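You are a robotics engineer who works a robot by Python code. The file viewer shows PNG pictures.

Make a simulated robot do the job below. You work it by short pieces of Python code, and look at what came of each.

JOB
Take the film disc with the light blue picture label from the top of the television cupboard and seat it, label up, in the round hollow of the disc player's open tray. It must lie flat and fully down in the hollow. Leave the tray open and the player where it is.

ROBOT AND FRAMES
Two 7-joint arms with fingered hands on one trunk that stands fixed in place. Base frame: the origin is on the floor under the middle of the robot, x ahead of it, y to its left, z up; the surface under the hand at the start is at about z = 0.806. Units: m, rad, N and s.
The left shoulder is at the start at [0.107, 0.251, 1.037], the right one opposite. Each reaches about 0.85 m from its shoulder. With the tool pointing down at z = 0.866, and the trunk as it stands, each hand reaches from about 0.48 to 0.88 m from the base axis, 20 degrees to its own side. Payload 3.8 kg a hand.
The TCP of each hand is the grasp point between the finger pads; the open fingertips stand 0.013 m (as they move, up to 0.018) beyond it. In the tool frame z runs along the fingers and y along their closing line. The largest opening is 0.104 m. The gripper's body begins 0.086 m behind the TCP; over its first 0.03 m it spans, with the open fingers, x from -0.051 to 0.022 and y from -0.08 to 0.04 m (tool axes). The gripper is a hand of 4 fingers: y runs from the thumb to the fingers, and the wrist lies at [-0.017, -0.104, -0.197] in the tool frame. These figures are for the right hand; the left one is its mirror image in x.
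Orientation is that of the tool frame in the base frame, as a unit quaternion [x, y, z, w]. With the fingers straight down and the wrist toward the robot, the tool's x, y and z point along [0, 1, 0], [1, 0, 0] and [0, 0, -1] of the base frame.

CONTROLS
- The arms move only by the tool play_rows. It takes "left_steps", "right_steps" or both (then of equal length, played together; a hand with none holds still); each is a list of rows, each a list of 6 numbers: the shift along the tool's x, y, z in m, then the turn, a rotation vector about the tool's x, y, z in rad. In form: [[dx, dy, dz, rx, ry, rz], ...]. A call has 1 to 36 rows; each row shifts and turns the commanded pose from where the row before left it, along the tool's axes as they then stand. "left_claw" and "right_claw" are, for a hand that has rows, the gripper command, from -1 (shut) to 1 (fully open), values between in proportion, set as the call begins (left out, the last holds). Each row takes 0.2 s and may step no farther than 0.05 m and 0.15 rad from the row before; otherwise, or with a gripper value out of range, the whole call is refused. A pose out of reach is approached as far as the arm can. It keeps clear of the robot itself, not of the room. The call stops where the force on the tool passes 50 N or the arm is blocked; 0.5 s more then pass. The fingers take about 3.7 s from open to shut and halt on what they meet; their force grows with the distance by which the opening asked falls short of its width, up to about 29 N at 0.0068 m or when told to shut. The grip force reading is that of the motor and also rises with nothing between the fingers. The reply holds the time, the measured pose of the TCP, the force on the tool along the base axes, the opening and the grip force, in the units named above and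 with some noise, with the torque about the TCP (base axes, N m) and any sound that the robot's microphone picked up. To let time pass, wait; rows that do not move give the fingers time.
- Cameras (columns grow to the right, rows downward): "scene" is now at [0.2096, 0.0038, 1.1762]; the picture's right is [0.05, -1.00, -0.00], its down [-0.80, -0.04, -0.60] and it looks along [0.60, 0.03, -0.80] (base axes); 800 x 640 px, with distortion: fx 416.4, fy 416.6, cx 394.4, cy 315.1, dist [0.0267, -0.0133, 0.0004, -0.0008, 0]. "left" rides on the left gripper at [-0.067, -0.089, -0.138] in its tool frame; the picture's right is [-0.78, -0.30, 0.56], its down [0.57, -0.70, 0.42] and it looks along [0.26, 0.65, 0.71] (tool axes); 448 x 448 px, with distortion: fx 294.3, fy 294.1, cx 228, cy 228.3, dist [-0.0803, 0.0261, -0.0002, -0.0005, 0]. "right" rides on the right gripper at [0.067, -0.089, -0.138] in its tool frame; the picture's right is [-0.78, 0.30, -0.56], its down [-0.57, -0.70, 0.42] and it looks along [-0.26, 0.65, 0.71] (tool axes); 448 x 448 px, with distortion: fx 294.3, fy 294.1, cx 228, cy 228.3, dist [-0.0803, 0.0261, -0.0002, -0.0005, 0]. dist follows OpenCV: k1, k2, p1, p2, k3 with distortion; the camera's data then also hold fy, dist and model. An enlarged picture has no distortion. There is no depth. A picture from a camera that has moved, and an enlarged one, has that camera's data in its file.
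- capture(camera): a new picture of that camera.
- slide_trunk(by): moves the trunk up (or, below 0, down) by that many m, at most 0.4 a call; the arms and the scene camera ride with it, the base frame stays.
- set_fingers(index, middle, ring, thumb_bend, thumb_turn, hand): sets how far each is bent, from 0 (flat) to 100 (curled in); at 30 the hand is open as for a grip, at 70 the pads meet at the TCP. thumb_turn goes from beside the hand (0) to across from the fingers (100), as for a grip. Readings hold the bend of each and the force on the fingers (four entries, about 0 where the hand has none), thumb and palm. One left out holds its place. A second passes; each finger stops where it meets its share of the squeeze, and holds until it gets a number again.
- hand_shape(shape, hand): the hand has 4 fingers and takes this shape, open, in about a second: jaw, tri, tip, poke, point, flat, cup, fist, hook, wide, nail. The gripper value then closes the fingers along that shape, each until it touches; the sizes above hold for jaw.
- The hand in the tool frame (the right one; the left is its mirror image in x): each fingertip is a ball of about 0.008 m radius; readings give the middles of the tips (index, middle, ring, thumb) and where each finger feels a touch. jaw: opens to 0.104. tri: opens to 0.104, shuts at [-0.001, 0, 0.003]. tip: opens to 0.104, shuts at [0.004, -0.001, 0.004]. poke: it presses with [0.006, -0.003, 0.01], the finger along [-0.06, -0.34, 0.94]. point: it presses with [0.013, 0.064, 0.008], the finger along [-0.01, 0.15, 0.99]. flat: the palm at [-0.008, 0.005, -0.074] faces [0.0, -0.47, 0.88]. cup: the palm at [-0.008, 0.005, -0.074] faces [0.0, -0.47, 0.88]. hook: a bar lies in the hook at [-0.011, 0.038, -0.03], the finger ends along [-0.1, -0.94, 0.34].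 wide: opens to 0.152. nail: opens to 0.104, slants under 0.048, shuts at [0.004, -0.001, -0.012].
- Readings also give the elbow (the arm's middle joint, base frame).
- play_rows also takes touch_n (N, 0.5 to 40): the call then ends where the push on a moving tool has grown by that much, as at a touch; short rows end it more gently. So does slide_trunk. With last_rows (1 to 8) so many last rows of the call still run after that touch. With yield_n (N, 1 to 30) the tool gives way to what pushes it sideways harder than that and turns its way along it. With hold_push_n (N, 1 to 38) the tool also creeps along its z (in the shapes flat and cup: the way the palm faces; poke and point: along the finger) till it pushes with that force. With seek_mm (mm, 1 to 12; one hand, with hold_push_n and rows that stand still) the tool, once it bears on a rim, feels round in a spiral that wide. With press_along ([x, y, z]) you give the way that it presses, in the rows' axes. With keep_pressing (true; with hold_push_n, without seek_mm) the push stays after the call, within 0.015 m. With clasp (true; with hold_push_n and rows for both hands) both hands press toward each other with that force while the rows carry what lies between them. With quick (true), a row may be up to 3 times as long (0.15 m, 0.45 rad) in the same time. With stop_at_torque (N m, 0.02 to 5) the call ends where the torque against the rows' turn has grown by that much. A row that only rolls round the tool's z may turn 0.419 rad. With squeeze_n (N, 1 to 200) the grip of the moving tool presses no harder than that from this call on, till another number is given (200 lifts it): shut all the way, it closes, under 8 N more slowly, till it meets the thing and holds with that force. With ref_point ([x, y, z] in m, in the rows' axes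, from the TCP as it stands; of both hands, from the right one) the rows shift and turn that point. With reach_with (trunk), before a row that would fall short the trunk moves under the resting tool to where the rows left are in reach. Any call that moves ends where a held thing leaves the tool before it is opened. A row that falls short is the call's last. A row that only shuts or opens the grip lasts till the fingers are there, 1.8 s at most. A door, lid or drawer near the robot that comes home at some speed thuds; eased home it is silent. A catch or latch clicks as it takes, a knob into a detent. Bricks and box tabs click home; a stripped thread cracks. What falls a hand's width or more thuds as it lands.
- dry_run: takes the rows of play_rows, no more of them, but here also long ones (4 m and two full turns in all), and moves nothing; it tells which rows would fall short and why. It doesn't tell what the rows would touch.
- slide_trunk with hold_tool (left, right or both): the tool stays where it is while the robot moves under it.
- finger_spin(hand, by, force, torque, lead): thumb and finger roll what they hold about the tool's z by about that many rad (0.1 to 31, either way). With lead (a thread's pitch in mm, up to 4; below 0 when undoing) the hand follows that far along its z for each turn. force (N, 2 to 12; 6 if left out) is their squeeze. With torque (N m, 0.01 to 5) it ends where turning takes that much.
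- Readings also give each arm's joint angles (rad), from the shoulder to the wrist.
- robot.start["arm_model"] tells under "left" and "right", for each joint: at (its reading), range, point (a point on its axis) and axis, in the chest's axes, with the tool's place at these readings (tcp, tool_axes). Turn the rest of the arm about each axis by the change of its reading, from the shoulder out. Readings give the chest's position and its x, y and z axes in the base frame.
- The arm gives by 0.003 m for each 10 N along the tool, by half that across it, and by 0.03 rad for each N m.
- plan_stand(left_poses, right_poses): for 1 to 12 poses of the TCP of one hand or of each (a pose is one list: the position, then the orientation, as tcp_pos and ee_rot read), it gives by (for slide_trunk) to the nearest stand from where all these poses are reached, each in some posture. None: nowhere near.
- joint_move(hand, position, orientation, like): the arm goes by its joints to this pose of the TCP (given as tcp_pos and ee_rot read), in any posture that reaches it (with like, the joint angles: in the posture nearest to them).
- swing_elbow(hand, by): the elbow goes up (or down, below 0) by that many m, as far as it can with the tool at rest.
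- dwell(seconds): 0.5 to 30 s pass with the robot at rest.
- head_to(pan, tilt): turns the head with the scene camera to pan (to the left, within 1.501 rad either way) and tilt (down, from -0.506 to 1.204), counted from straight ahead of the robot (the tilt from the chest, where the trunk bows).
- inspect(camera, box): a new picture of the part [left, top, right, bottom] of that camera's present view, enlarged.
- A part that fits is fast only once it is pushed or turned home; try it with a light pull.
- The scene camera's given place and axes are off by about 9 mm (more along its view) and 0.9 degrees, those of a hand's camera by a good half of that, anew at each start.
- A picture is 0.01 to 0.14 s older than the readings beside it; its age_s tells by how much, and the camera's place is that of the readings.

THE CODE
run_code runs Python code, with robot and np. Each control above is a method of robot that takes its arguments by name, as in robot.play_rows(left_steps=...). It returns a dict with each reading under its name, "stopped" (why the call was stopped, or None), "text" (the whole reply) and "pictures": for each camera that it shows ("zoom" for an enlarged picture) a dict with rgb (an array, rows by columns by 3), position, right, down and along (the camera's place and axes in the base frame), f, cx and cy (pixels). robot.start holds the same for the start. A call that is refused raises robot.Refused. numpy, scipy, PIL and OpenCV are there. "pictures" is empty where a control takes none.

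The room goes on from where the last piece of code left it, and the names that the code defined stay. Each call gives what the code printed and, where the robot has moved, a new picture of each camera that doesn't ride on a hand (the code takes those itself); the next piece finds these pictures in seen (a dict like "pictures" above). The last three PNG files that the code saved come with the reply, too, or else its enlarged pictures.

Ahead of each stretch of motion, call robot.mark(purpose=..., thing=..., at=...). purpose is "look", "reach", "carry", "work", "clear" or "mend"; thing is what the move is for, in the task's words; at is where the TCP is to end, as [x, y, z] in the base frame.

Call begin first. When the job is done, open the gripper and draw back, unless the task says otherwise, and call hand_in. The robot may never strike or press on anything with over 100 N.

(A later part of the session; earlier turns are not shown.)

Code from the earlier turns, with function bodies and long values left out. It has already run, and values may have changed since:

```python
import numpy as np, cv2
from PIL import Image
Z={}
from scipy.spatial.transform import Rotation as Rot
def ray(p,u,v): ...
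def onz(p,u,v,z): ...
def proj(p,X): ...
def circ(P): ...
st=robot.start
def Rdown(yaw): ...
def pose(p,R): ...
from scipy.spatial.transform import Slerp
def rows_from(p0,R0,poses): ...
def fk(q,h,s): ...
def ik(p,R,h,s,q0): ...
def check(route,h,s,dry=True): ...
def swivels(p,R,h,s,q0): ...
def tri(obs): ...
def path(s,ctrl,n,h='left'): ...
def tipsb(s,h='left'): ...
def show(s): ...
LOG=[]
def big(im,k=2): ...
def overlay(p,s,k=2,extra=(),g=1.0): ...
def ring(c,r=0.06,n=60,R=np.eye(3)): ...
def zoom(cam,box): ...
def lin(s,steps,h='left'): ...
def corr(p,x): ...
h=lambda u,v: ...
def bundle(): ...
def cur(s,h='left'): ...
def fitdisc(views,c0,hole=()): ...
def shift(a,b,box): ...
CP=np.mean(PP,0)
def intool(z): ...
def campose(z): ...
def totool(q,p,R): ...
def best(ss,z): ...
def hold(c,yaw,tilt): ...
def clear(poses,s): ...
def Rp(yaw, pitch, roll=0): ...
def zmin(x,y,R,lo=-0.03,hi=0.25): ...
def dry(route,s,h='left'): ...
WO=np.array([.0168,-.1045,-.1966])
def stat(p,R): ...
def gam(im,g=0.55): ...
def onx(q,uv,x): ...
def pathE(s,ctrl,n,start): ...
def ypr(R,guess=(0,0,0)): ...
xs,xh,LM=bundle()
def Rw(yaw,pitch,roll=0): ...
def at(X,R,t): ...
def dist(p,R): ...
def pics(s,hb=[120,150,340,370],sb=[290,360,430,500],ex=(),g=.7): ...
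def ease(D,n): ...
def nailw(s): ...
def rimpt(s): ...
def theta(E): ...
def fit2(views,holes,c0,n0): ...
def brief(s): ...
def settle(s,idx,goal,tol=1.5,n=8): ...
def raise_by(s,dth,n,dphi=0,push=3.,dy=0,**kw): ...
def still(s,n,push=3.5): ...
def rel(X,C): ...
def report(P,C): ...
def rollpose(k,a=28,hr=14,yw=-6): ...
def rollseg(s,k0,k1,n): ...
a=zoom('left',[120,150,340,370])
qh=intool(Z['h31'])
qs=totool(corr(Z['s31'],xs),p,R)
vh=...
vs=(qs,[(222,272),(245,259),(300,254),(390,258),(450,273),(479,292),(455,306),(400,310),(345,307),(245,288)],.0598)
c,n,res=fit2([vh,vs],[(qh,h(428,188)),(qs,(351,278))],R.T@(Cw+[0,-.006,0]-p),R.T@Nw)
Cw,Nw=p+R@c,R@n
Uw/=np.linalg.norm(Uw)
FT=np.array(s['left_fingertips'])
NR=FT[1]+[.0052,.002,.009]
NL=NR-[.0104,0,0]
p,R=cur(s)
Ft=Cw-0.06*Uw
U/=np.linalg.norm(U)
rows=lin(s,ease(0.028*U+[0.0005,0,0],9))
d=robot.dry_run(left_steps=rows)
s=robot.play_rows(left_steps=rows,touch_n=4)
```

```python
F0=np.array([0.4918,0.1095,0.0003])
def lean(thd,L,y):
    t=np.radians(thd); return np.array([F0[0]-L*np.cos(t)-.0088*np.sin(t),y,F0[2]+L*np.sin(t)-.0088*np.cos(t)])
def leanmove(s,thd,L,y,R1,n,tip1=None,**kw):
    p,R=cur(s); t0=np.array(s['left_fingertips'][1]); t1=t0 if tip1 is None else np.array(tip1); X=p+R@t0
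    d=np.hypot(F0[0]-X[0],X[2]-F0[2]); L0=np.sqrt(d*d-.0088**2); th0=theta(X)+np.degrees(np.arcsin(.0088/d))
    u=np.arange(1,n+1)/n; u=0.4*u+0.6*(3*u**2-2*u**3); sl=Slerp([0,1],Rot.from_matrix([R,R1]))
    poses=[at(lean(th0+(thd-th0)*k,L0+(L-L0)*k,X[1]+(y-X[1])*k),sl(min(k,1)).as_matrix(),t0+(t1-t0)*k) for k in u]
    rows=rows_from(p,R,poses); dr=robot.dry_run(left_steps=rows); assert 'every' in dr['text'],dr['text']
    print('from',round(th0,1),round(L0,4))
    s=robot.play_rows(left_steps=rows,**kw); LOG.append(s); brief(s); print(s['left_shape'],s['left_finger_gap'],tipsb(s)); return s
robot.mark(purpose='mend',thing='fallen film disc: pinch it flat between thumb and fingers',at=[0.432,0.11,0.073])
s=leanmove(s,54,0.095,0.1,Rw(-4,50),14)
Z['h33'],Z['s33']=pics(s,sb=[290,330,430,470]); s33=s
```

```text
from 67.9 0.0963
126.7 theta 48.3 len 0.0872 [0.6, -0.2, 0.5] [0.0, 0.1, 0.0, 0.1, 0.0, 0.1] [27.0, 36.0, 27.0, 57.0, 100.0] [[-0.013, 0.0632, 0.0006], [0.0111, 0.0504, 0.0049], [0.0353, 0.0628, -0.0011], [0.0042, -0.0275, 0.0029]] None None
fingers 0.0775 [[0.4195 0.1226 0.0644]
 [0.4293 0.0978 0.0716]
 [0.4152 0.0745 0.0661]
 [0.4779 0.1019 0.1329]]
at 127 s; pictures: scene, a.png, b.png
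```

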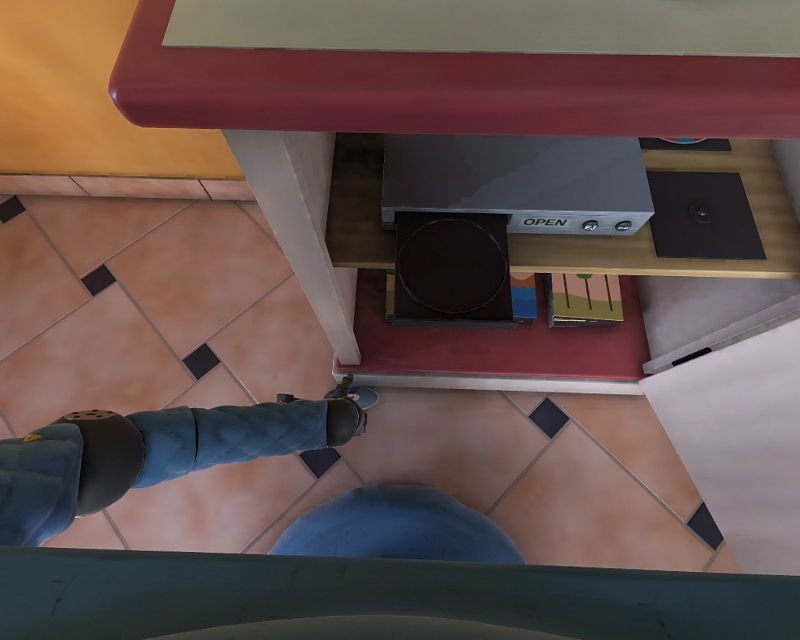

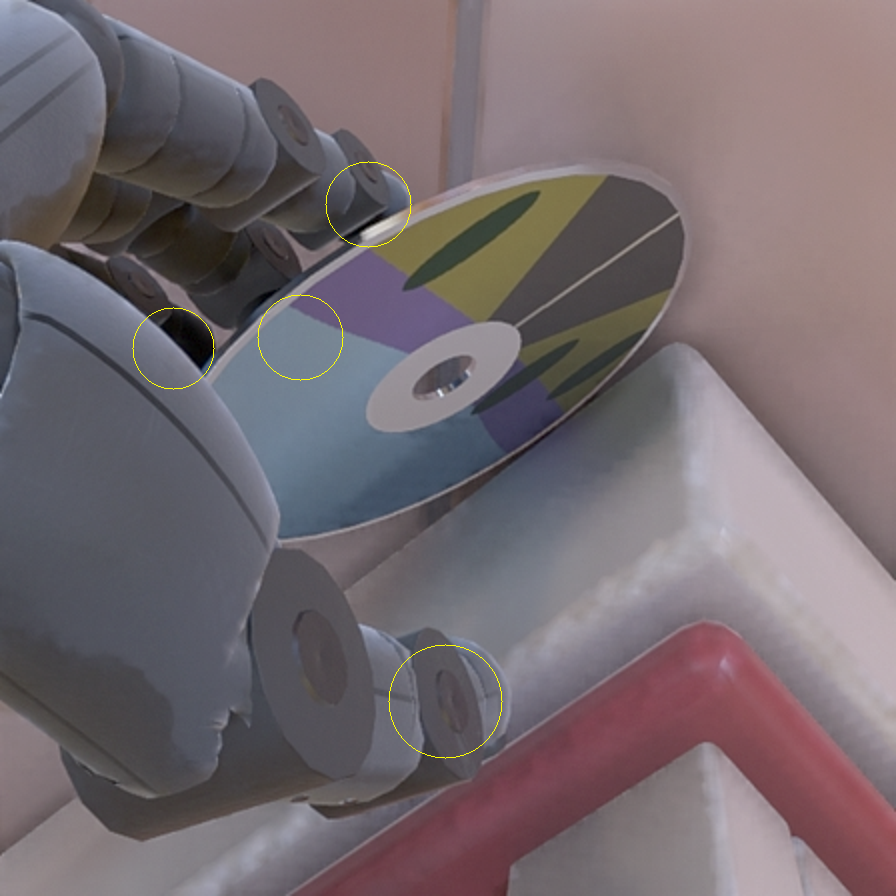

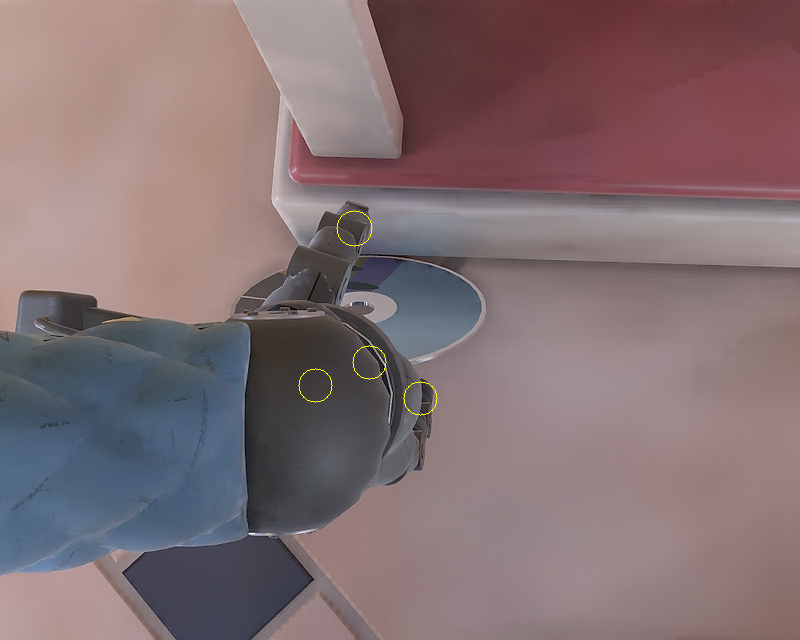

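```python
s=leanmove(s,48,0.095,0.098,Rw(-3,45),8,tip1=[.011,.035,.004],left_claw=-0.25,squeeze_n=10)
Z['h34'],Z['s34']=pics(s,sb=[290,330,430,470]); s34=s
```

```text
from 54.1 0.0944
128.6 theta 40.6 len 0.087 [0.4, 0.0, -0.3] [0.2, 0.0, 0.0, 0.0, 0.0, 0.0] [48.0, 48.0, 48.0, 48.0, 100.0] [[-0.0102, 0.0358, 0.0035], [0.0113, 0.0363, 0.0042], [0.0332, 0.0371, -0.0001], [-0.0001, -0.0376, 0.0032]] None None
wide 0.0577 [[0.4228 0.1204 0.0648]
 [0.4218 0.0989 0.0638]
 [0.417  0.0772 0.0662]
 [0.474  0.1072 0.1168]]
at 129 s; pictures: scene, a.png, b.png
```

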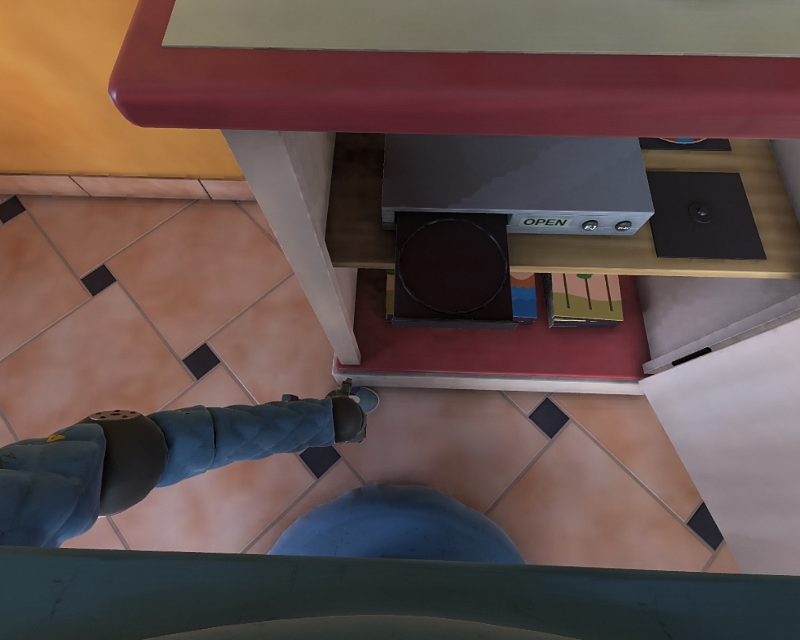

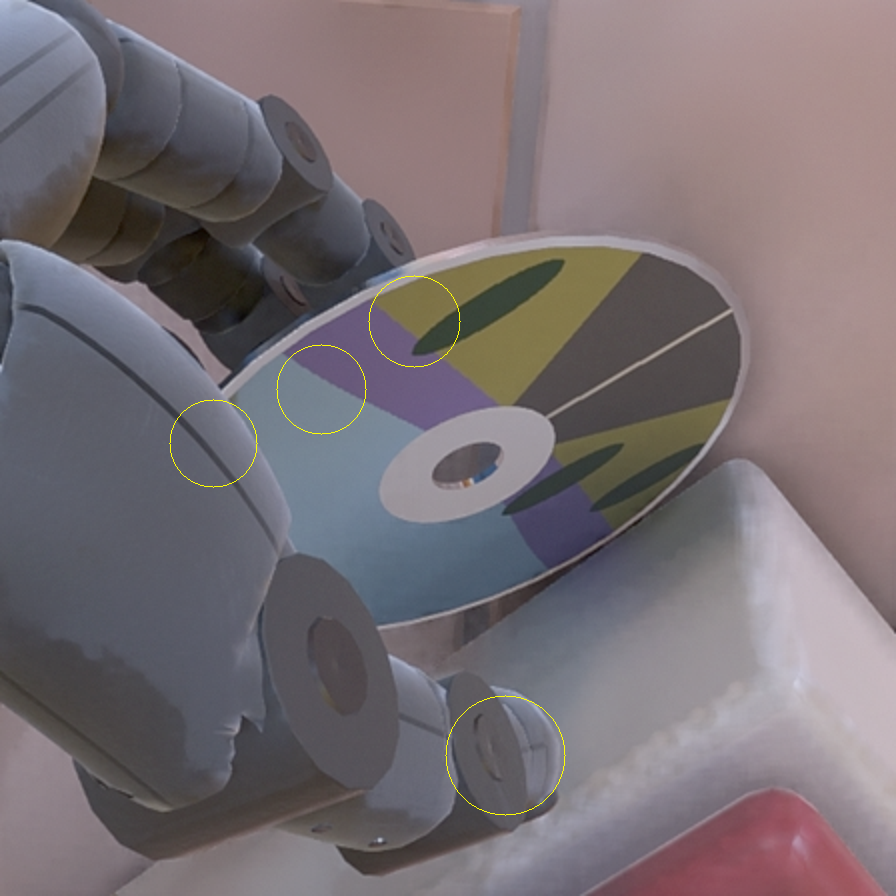

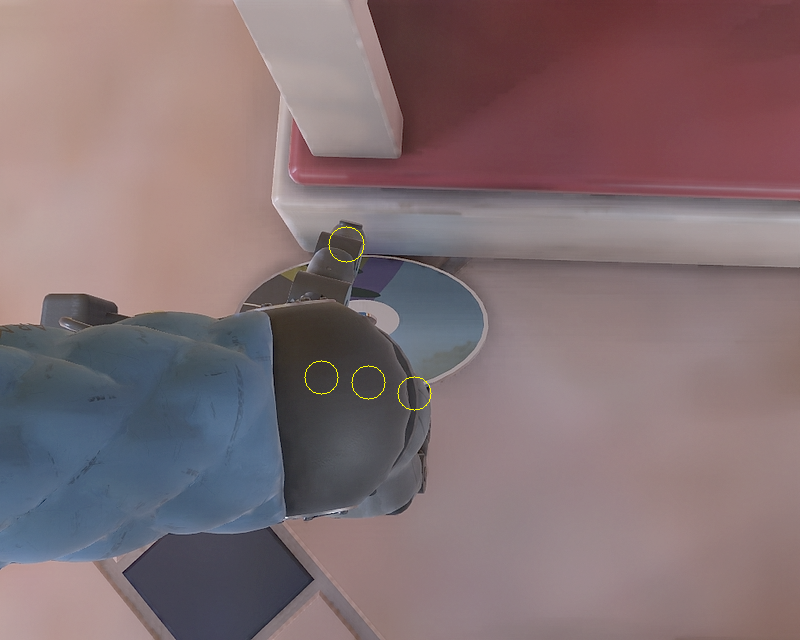

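```python
s=leanmove(s,45,0.096,0.097,Rw(-3,45),8,tip1=[.011,.0085,.004],left_claw=-1,squeeze_n=10)
s=robot.dwell(seconds=1.5); LOG.append(s); show(s)
Z['h35'],Z['s35']=pics(s,hb=[130,170,370,410],sb=[290,330,430,470]); s35=s
```

```text
from 47.6 0.0941
130.8 theta 39.1 len 0.0889 [-0.3, -0.3, 0.9] [0.5, 0.1, 0.0, 0.0, 0.4, 0.0] [69.0, 70.0, 70.0, 68.0, 100.0] [[-0.0072, 0.0038, 0.0048], [0.0105, 0.0066, 0.0039], [0.03, 0.0065, -0.0001], [-0.0004, -0.0118, 0.0024]] [[-0.0072, -0.0031, 0.0044], None, None, [-0.0006, -0.0041, 0.0028]] None
wide 0.0 [[0.4226 0.1159 0.0646]
 [0.419  0.0983 0.0633]
 [0.4153 0.079  0.0661]
 [0.4316 0.1086 0.0773]]
time: 132.3
left_tcp_pos: [0.4215, 0.1083, 0.0708]
left_ee_rot: [-0.636, 0.67, -0.276, 0.263]
left_ft_force: [0.5, 0.0, -0.2]
left_mean force: [-0.17, 0.27, 0.18]
left_torque: [-0.02, 0.03, 0.0]
left_finger_gap: 0.0
left_grip_force: 10.2
left_shape: wide
left_bend: [70.0, 71.0, 71.0, 68.0, 100.0]
left_finger forces: [7.1, 0.9, 1.8, 0.0, 9.5, 0.0]
left_fingertips: [[-0.0071, 0.0028, 0.0041], [0.0114, 0.0028, 0.0034], [0.0304, 0.0022, 0.0005], [-0.0001, -0.0106, 0.0027]]
left_touch: [[-0.0069, -0.0024, 0.0045], [0.0109, -0.0028, 0.0028], [0.0289, -0.0039, 0.0008], [0.0003, -0.004, 0.003]]
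left_joint angles: [0.791, 0.103, -1.625, 0.766, 0.244, -0.66, -1.761]
left_elbow: [0.2884, 0.2536, 0.5307]
trunk travel left (down, up): [0.0, 0.756]
chest position: [0.182, -0.0014, 0.8488]
chest axes: [[0.8783, 0.0005, -0.478], [0.0, 1.0, 0.001], [0.478, -0.0009, 0.8783]]
head pan, tilt: [0.051, 1.197]
stopped None
tips [[0.4228 0.1154 0.0659]
 [0.4213 0.0969 0.0664]
 [0.4187 0.078  0.0689]
 [0.4309 0.1079 0.0764]]
at 132 s; pictures: scene, a.png, b.png
```

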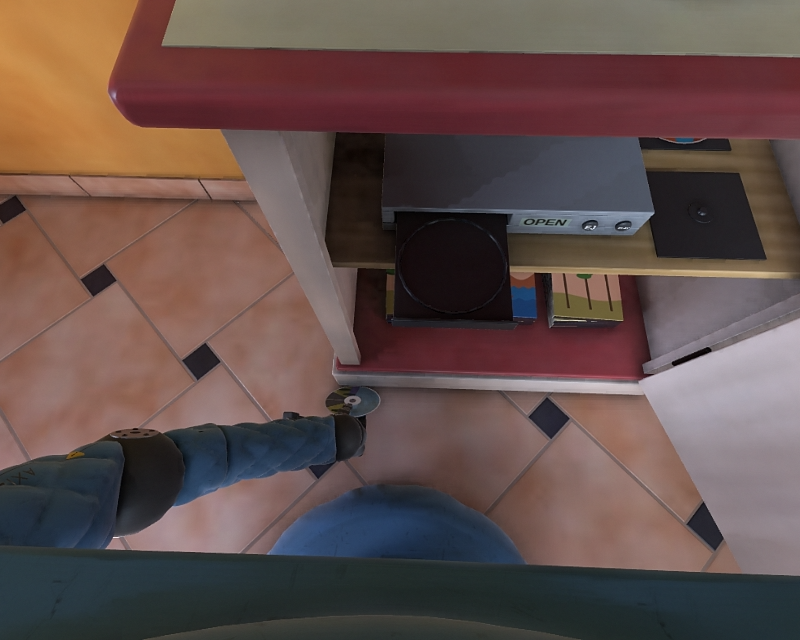

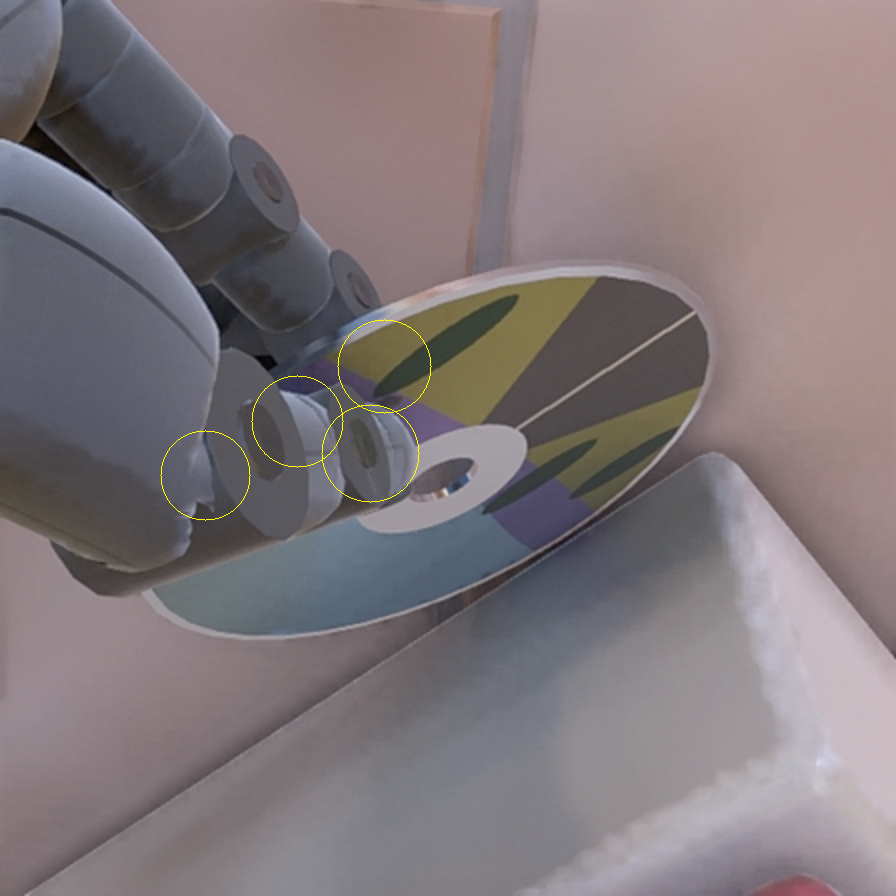

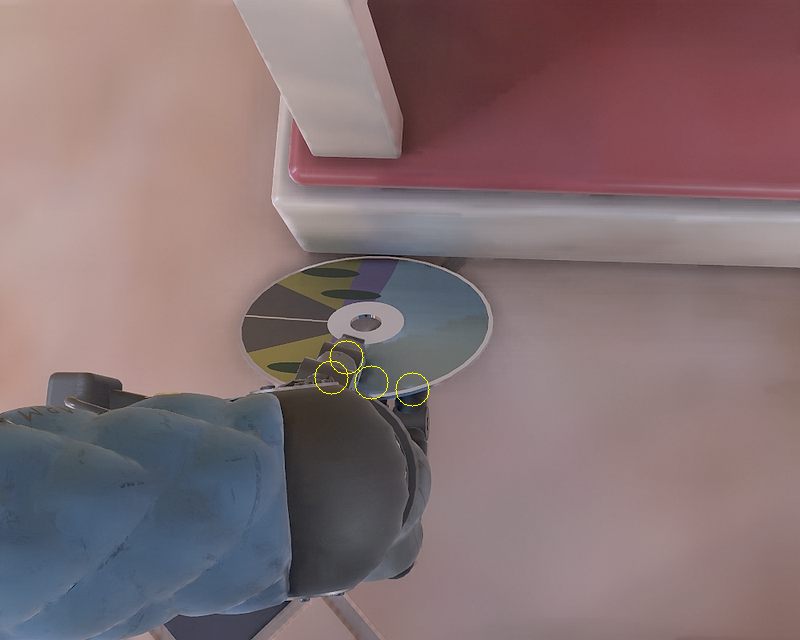

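```python
robot.mark(purpose='carry',thing="film disc to the round hollow of the player's tray",at=[0.512,-0.056,0.567])
s=robot.play_rows(left_steps=lin(s,ease([-0.012,0,0.03],7))); LOG.append(s); brief(s)
Z['h36'],Z['s36']=pics(s,hb=[130,170,370,410],sb=[290,330,430,470]); s36=s
BX=[(205,150,330,235),(225,205,320,260)]
print([shift(Z['h35'],Z['h36'],b) for b in BX])
```

```text
133.9 theta 48.3 len 0.12 [0.1, -0.2, -0.7] [6.8, 1.2, 1.5, 0.1, 9.3, 0.0] [70.0, 71.0, 72.0, 68.0, 100.0] [[-0.0071, 0.0028, 0.0041], [0.0114, 0.0028, 0.0034], [0.0303, 0.0023, 0.0001], [-0.0001, -0.0106, 0.0027]] [[-0.0069, -0.0015, 0.0037], [0.011, -0.0035, 0.0027], [0.0294, -0.005, 0.0006], [-0.0002, -0.0036, 0.002]] None
[(0.989, array([11.834 ,  6.9813], dtype=float32)), (0.993, array([12.6217,  7.084 ], dtype=float32))]
at 134 s; pictures: scene, a.png, b.png
```

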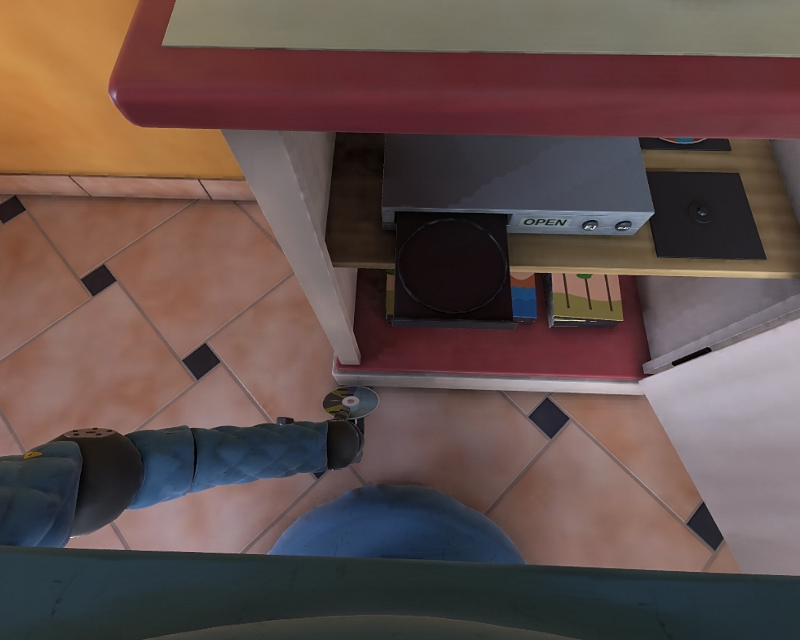

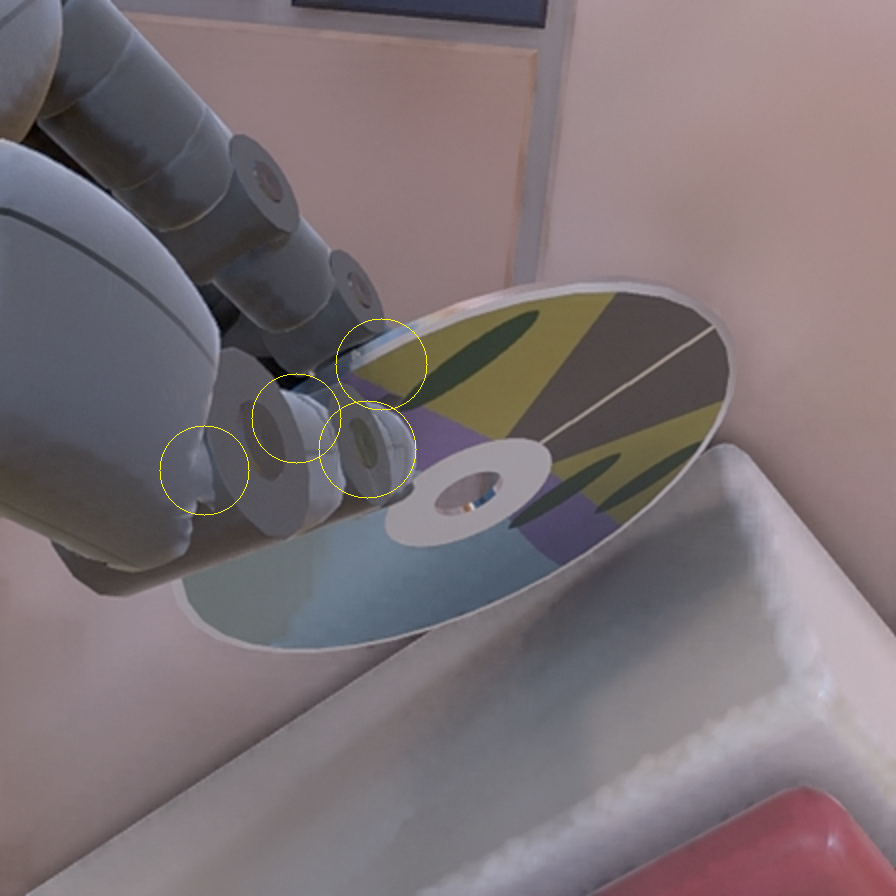

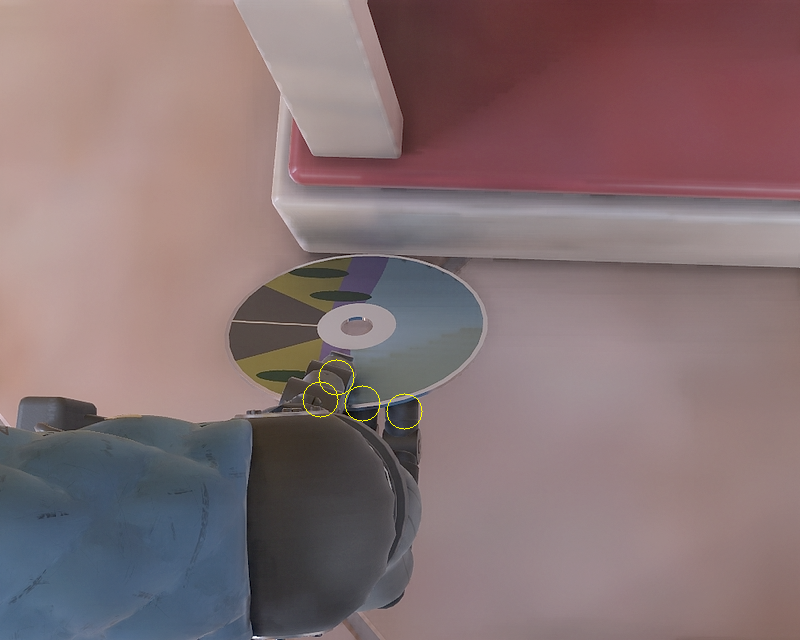

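```python
HB=[130,170,370,410]; BX=[(215,155,340,240),(235,212,330,267)]
a=zoom('left',HB); print([shift(Z['h36'],a,b) for b in BX])
s=robot.dwell(seconds=0.5); LOG.append(s); brief(s); print(s['left_mean force'],s['chest position'],s35['chest position'])
b_=zoom('left',HB); print([shift(a,b_,b) for b in BX]); Z['h37']=b_
qh=intool(Z['h35'])
c5,n5,res=fit2([(qh,[h(*a) for a in [(400,302),(500,272),(590,263),(660,277),(705,315),(716,360),(695,425),(640,487),(560,542),(440,598),(330,630),(250,640),(180,629),(143,597)]],.0598)],[(qh,h(443,479))],[.003,-.004,.04],[0,-1,0]); print(c5,n5,np.abs(res).max())
c6,n6,res=fit2([(qh,[h(*a) for a in [(420,323),(520,289),(610,280),(680,293),(722,330),(735,375),(712,438),(655,500),(575,557),(460,611),(360,643),(280,652),(210,637),(175,595)]],.0598)],[(qh,h(468,493))],[.003,-.004,.04],[0,-1,0]); print(c6,n6,np.abs(res).max())
```

```text
[(1.0, array([ 0.0111, -0.009 ], dtype=float32)), (1.0, array([ 0.0063, -0.0062], dtype=float32))]
134.4 theta 48.4 len 0.1196 [0.2, -1.0, -0.1] [6.9, 1.1, 1.3, 0.0, 9.3, 0.0] [70.0, 71.0, 72.0, 68.0, 100.0] [[-0.0071, 0.0028, 0.0041], [0.0114, 0.0028, 0.0034], [0.0303, 0.0023, 0.0001], [-0.0001, -0.0106, 0.0027]] [[-0.0068, -0.0025, 0.0039], [0.0115, -0.0032, 0.0034], [0.0289, -0.0051, 0.0], [0.0006, -0.0041, 0.0034]] None
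[-0.24, -0.21, 0.25] [0.182, -0.0013, 0.8488] [0.182, -0.0014, 0.8488]
[(1.0, array([-0.0024, -0.0055], dtype=float32)), (1.0, array([-0.0245, -0.0069], dtype=float32))]
[ 0.0027 -0.0027  0.0385] [-0.0414 -0.999   0.0177] 0.8217496774944664
[ 0.0021 -0.0031  0.048 ] [-0.058  -0.9983  0.002 ] 0.9539821944826836
at 134 s; pictures: scene, 529_zoom.png, 531_zoom.png
```

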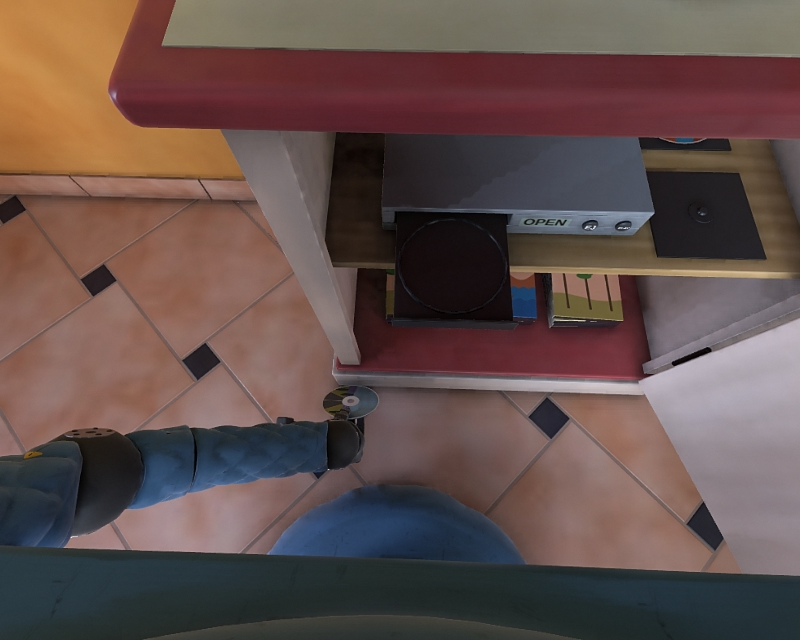

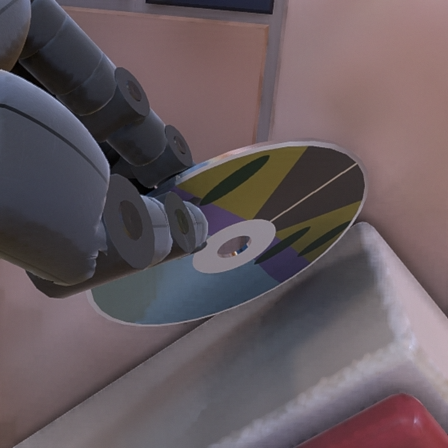

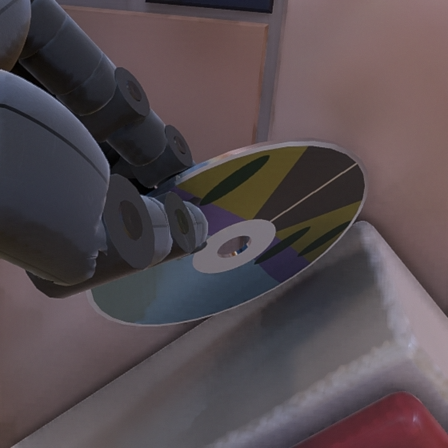

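```python
def slipchk(ref):
    z=zoom('left',HB); r=[shift(ref,z,b) for b in BX]; print('slip px',[(c,np.round(v,2).tolist()) for c,v in r]); return z,max(np.linalg.norm(v) for c,v in r)
s=robot.play_rows(left_steps=lin(s,ease([0,-0.018,0],4))); LOG.append(s); brief(s)
Z['h38'],m=slipchk(Z['h37'])
```

```text
135.6 theta 48.1 len 0.1225 [-0.3, 0.3, -1.2] [6.8, 1.2, 1.1, 0.0, 9.1, 0.0] [70.0, 71.0, 71.0, 68.0, 100.0] [[-0.0071, 0.0028, 0.0041], [0.0114, 0.0028, 0.0034], [0.0303, 0.0023, 0.0001], [-0.0001, -0.0106, 0.0027]] [[-0.0073, -0.0023, 0.0036], [0.011, -0.0036, 0.0028], [0.0293, -0.0038, 0.0001], [0.0005, -0.0039, 0.0029]] None
slip px [(0.978, [1.5499999523162842, -0.5099999904632568]), (0.985, [1.8700000047683716, -0.4399999976158142])]
at 136 s; pictures: scene, 534_zoom.png
```

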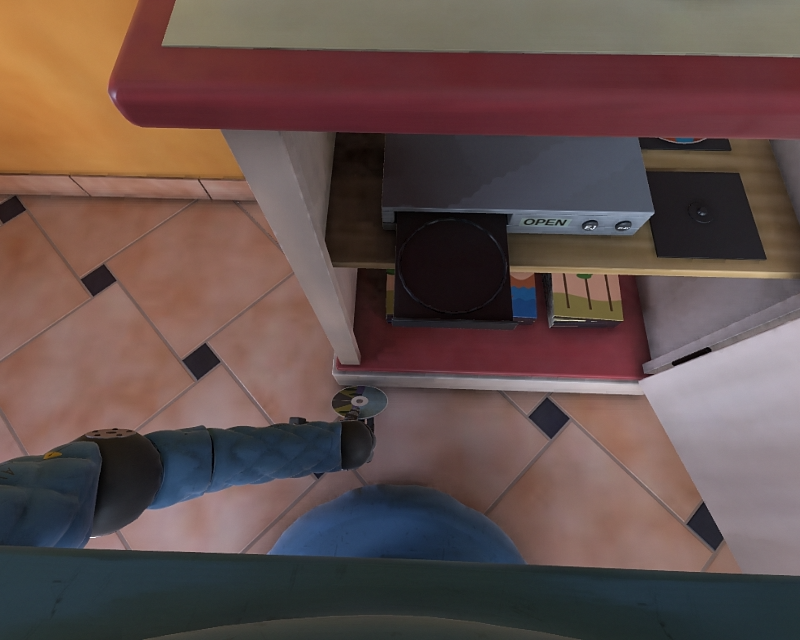

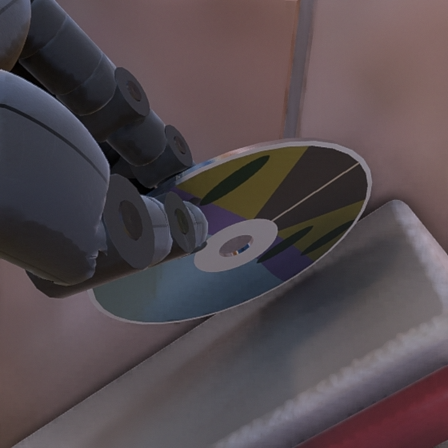

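```python
s=robot.play_rows(left_steps=lin(s,[[0,0,.005]]*2)); LOG.append(s); brief(s)
Z['h39'],m=slipchk(Z['h38'])
```

```text
136.4 theta 51.4 len 0.1297 [-0.4, 0.4, 0.6] [6.9, 1.2, 1.1, 0.1, 9.0, 0.1] [70.0, 71.0, 71.0, 68.0, 100.0] [[-0.0071, 0.0028, 0.0041], [0.0114, 0.0028, 0.0034], [0.0303, 0.0023, 0.0001], [-0.0001, -0.0106, 0.0027]] [[-0.007, -0.0022, 0.0039], [0.0112, -0.0032, 0.0038], [0.0293, -0.0039, -0.0001], [-0.0001, -0.0041, 0.0027]] None
slip px [(0.999, [0.0, 0.009999999776482582]), (0.998, [0.029999999329447746, 0.07000000029802322])]
at 136 s; pictures: scene, 537_zoom.png
```

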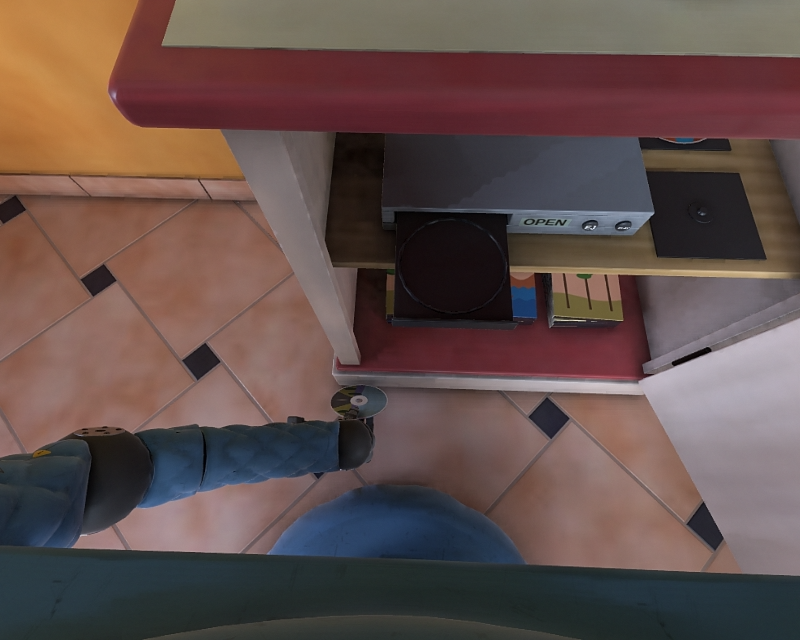

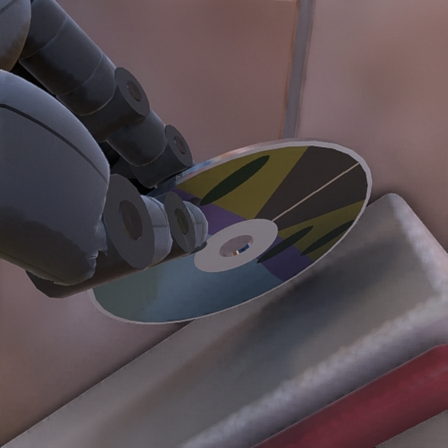

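```python
s=robot.play_rows(left_steps=lin(s,[[0,.008,0],[0,.013,0],[0,.009,0]])); LOG.append(s); brief(s)
Z['h40'],m=slipchk(Z['h39']); print(s['left_tcp_pos'])
```

```text
137.5 theta 51.0 len 0.1249 [0.6, -0.8, 0.5] [6.7, 1.2, 1.1, 0.0, 9.0, 0.0] [70.0, 71.0, 71.0, 68.0, 100.0] [[-0.0071, 0.0028, 0.0041], [0.0114, 0.0028, 0.0034], [0.0303, 0.0023, 0.0001], [-0.0002, -0.0099, 0.0029]] [[-0.0069, -0.0023, 0.0045], [0.0106, -0.0036, 0.0028], [0.0288, -0.0024, -0.0006], [-0.0004, -0.0044, 0.0033]] None
slip px [(0.988, [0.009999999776482582, -0.10999999940395355]), (0.941, [0.3199999928474426, -0.44999998807907104])]
[0.4089, 0.1214, 0.1093]
at 137 s; pictures: scene, 540_zoom.png
```

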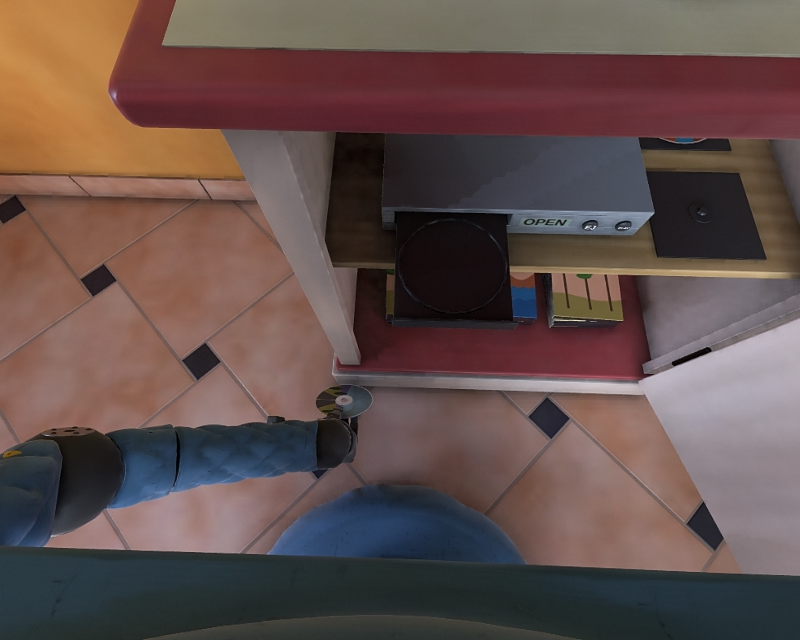

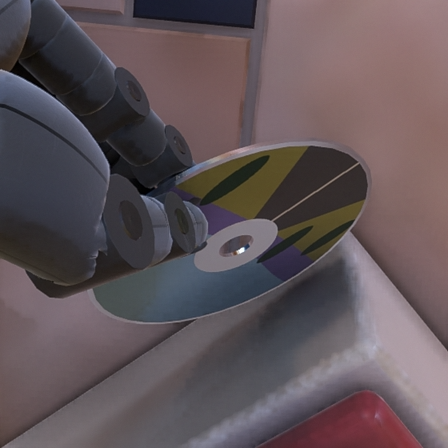

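```python
rows=lin(s,[[0,0,z] for z in (.008,.014,.014,.010,.0025,.001,.0005)])
assert 'every' in robot.dry_run(left_steps=rows)['text']
s=robot.play_rows(left_steps=rows); LOG.append(s); brief(s)
Z['h41'],m=slipchk(Z['h40']); print(s['left_tcp_pos'])
```

```text
139.3 theta 62.7 len 0.1674 [-0.1, -1.2, -0.3] [6.0, 1.7, 1.1, 0.0, 8.6, 0.1] [70.0, 71.0, 71.0, 69.0, 100.0] [[-0.0071, 0.0028, 0.0041], [0.0114, 0.0028, 0.0034], [0.0303, 0.0023, 0.0001], [-0.0002, -0.0099, 0.0029]] [[-0.0071, -0.0023, 0.0036], [0.0107, -0.0028, 0.0029], [0.029, -0.0056, -0.0004], [-0.0003, -0.0047, 0.0025]] None
slip px [(0.809, [-1.2999999523162842, 0.5400000214576721]), (0.751, [-0.6600000262260437, 1.0700000524520874])]
[0.4106, 0.1204, 0.1608]
at 139 s; pictures: scene, 544_zoom.png
```

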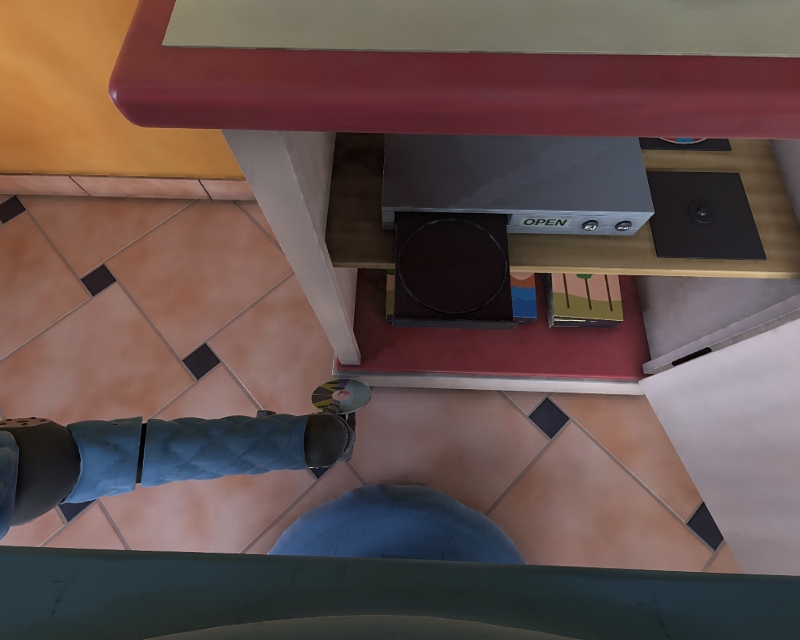

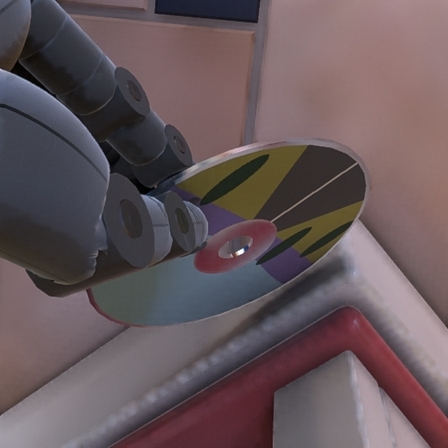

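```python
CT=np.array([.002,-.0032,.048]); NT=np.array([-.055,-.9985,0.])
def dpose(c,yaw,tilt):
    """TCP pose with the disc's middle at c, heading yaw, far edge down by tilt, level from side to side"""
    R=Rw(yaw,90-tilt)@Rot.align_vectors([[0,-1,0]],[NT])[0].as_matrix(); return np.array(c)-R@CT,R
def place(E,yaw,tilt):
    t=np.radians(tilt); a=np.radians(yaw); return dpose(np.array(E)+0.06*np.array([-np.cos(t)*np.cos(a),-np.cos(t)*np.sin(a),np.sin(t)]),yaw,tilt)
PF=place([.596,-.056,.517],0,28); print(PF[0],PF[0]+PF[1]@WO,PF[0]+PF[1]@CP)
q0=np.array([1.5,0.1,-1.8,2.,0.,-1.3,-1.5])
print('low'); swivels(*PF,'left',s,q0); print('high'); swivels(*PF,'left',st,q0)
route=[dpose([.43,.125,.27],-25,15),dpose([.42,.10,.47],-28,12),dpose([.42,.03,.585],-25,12),dpose([.50,-.056,.585],-8,15),PF]
check(route,'left',s)
```

```text
[ 0.4992 -0.0538  0.565 ] [ 0.3742 -0.0763  0.7486] [0.4214 0.0094 0.7118]
low
   130 [ 2.46 -0.31 -2.09  2.01  1.33 -1.16 -0.8 ] margin 0.09 j2 elbow [0.48 0.13 0.94] clear 0.058 
   115 [ 2.26 -0.22 -1.99  2.01  1.22 -1.38 -0.87] margin 0.19 j2 elbow [0.5  0.15 0.89] clear 0.033 
   100 [ 2.06 -0.14 -1.87  2.01  1.1  -1.59 -0.97] margin 0.26 j2 elbow [0.51 0.18 0.83] clear 0.001 
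   85 [ 1.85 -0.09 -1.74  2.01  0.96 -1.78 -1.09] margin 0.23 j6 elbow [0.51 0.19 0.77] clear 0.013 
   70 [ 1.64 -0.07 -1.61  2.01  0.78 -1.96 -1.24] margin 0.05 j6 elbow [0.49 0.2  0.71] clear 0.062 
   55 [ 1.43 -0.08 -1.47  2.01  0.56 -2.1  -1.44] margin -0.09 j6 elbow [0.45 0.2  0.65] clear 0.094 
   40 [ 1.22 -0.11 -1.34  2.01  0.3  -2.19 -1.69] margin -0.19 j6 elbow [0.41 0.19 0.61] clear 0.101 
   25 [ 1.01 -0.17 -1.21  2.01  0.   -2.23 -1.97] margin -0.22 j6 elbow [0.36 0.17 0.57] clear 0.101 
   10 [ 0.81 -0.26 -1.1   2.01 -0.3  -2.2  -2.25] margin -0.19 j6 elbow [0.3  0.14 0.56] clear 0.101 
high
   130 [ 1.69 -0.38 -2.5   1.42  1.06 -0.91 -0.96] margin 0.02 j2 elbow [0.4  0.11 0.98] clear 0.090 
   115 [ 1.58 -0.26 -2.33  1.42  0.93 -1.06 -1.08] margin 0.14 j2 elbow [0.4  0.15 0.95] clear 0.087 
   100 [ 1.44 -0.16 -2.15  1.42  0.79 -1.2  -1.2 ] margin 0.24 j2 elbow [0.4  0.17 0.91] clear 0.087 
   85 [ 1.3  -0.08 -1.96  1.42  0.64 -1.31 -1.34] margin 0.32 j2 elbow [0.38 0.2  0.87] clear 0.092 
   70 [ 1.14 -0.03 -1.77  1.42  0.48 -1.41 -1.5 ] margin 0.37 j2 elbow [0.36 0.21 0.83] clear 0.100 
   55 [ 0.98 -0.02 -1.56  1.42  0.31 -1.48 -1.66] margin 0.38 j2 elbow [0.33 0.21 0.8 ] clear 0.101 
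   40 [ 0.81 -0.03 -1.36  1.42  0.13 -1.51 -1.83] margin 0.37 j2 elbow [0.29 0.21 0.77] clear 0.101 
   25 [ 0.66 -0.08 -1.17  1.42 -0.06 -1.52 -2.01] margin 0.32 j2 elbow [0.25 0.2  0.75] clear 0.101 
   10 [ 0.51 -0.16 -0.98  1.42 -0.24 -1.49 -2.19] margin 0.24 j2 elbow [0.21 0.17 0.74] clear 0.101 
left hand would fall short: row 2, 3, 4, 5 (row 2: joint 4 at its end (1 is at the shoulder); short by 0.019 m and 0.0 rad; another posture of the arm reaches the last pose; with reach_with the robot looks for a place from which the rows are in reach)
left fingertips at the last pose, as now bent (base frame): [[0.5, -0.046, 0.561], [0.498, -0.064, 0.561], [0.496, -0.083, 0.562], [0.505, -0.053, 0.573]]
[0.3882 0.1469 0.2794] [ 0.73  0.74 -1.76  1.87 -0.64 -1.03 -1.57] 0.0 elbow [0.25  0.447 0.591] wrist [0.231 0.195 0.43 ]
[0.379  0.1243 0.477 ] [ 0.78  0.86 -1.8   2.51 -0.62 -1.43 -1.89] 0.126 elbow [0.255 0.476 0.619] wrist [0.213 0.181 0.603]
[0.3778 0.0521 0.592 ] [ 0.51  0.18 -1.57  2.51 -0.85 -2.01 -2.46] 0.484 elbow [0.199 0.278 0.519] wrist [0.198 0.042 0.704]
[ 0.4536 -0.0473  0.5944] [ 0.5  -0.23 -1.24  2.23 -0.75 -2.01 -2.56] 0.0 elbow [0.208 0.149 0.534] wrist [ 0.289 -0.047  0.745]
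[ 0.4992 -0.0538  0.565 ] [ 0.51 -0.4  -0.98  2.02 -0.67 -2.01 -2.59] 0.056 elbow [0.217 0.101 0.555] wrist [ 0.37  -0.073  0.743]
at 139 s; pictures: scene
```

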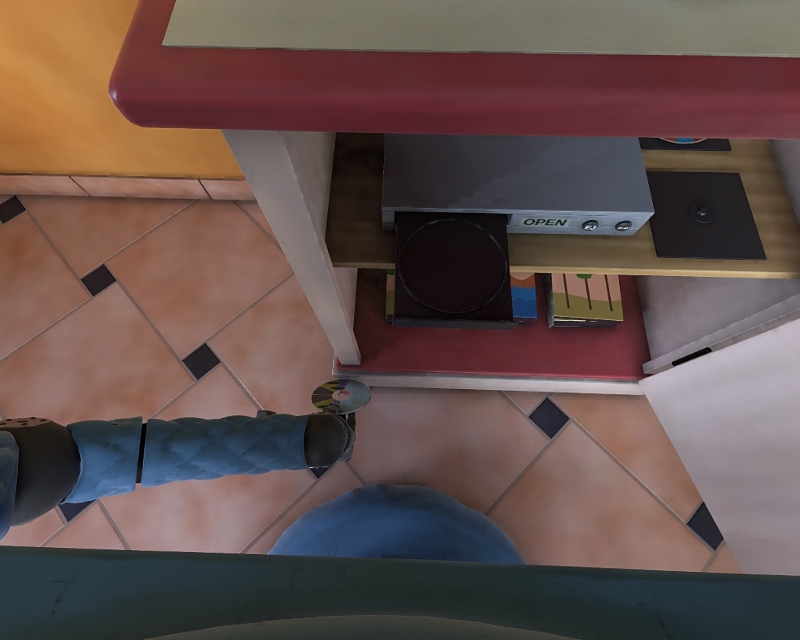

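```python
brief(s)
```

```text
139.3 theta 62.7 len 0.1674 [-0.1, -1.2, -0.3] [6.0, 1.7, 1.1, 0.0, 8.6, 0.1] [70.0, 71.0, 71.0, 69.0, 100.0] [[-0.0071, 0.0028, 0.0041], [0.0114, 0.0028, 0.0034], [0.0303, 0.0023, 0.0001], [-0.0002, -0.0099, 0.0029]] [[-0.0071, -0.0023, 0.0036], [0.0107, -0.0028, 0.0029], [0.029, -0.0056, -0.0004], [-0.0003, -0.0047, 0.0025]] None
at 139 s; pictures: none, as the robot has not moved
```

```python
z0=zoom('left',HB); Z['h50']=z0
sc=robot.capture(camera='scene')['pictures']['scene']
hl=robot.capture(camera='left')['pictures']['left']
Image.fromarray(gam(sc['rgb'],.7) if 'gam' in globals() else sc['rgb']).save('a.png')
Image.fromarray(big(hl['rgb'],2)).save('b.png')
Image.fromarray(big(z0['rgb'],2)).save('c.png')
print(cur(s))
print(dpose([.43,.125,.27],-25,15))
check([dpose([.43,.125,.27],-25,15)],'left',s)
print(s['left_joint angles'])
```

```text
(array([0.4106, 0.1204, 0.1608]), array([[-0.0501, -0.7084,  0.704 ],
       [-0.9987,  0.0361, -0.0348],
       [-0.0008, -0.7049, -0.7093]]))
(array([0.3882, 0.1469, 0.2794]), array([[-0.4349, -0.211 ,  0.8754],
       [-0.8989,  0.1591, -0.4082],
       [-0.0531, -0.9645, -0.2588]]))
every row is in reach
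left fingertips at the last pose, as now bent (base frame): [[0.392, 0.152, 0.276], [0.384, 0.137, 0.275], [0.373, 0.121, 0.276], [0.391, 0.144, 0.288]]
[0.3882 0.1469 0.2794] [ 0.73  0.74 -1.76  1.87 -0.64 -1.03 -1.57] 0.0 elbow [0.25  0.447 0.591] wrist [0.231 0.195 0.43 ]
[0.824, 0.396, -1.609, 1.428, 0.201, -1.026, -1.691]
at 139 s; pictures: scene, a.png, b.png, c.png
```

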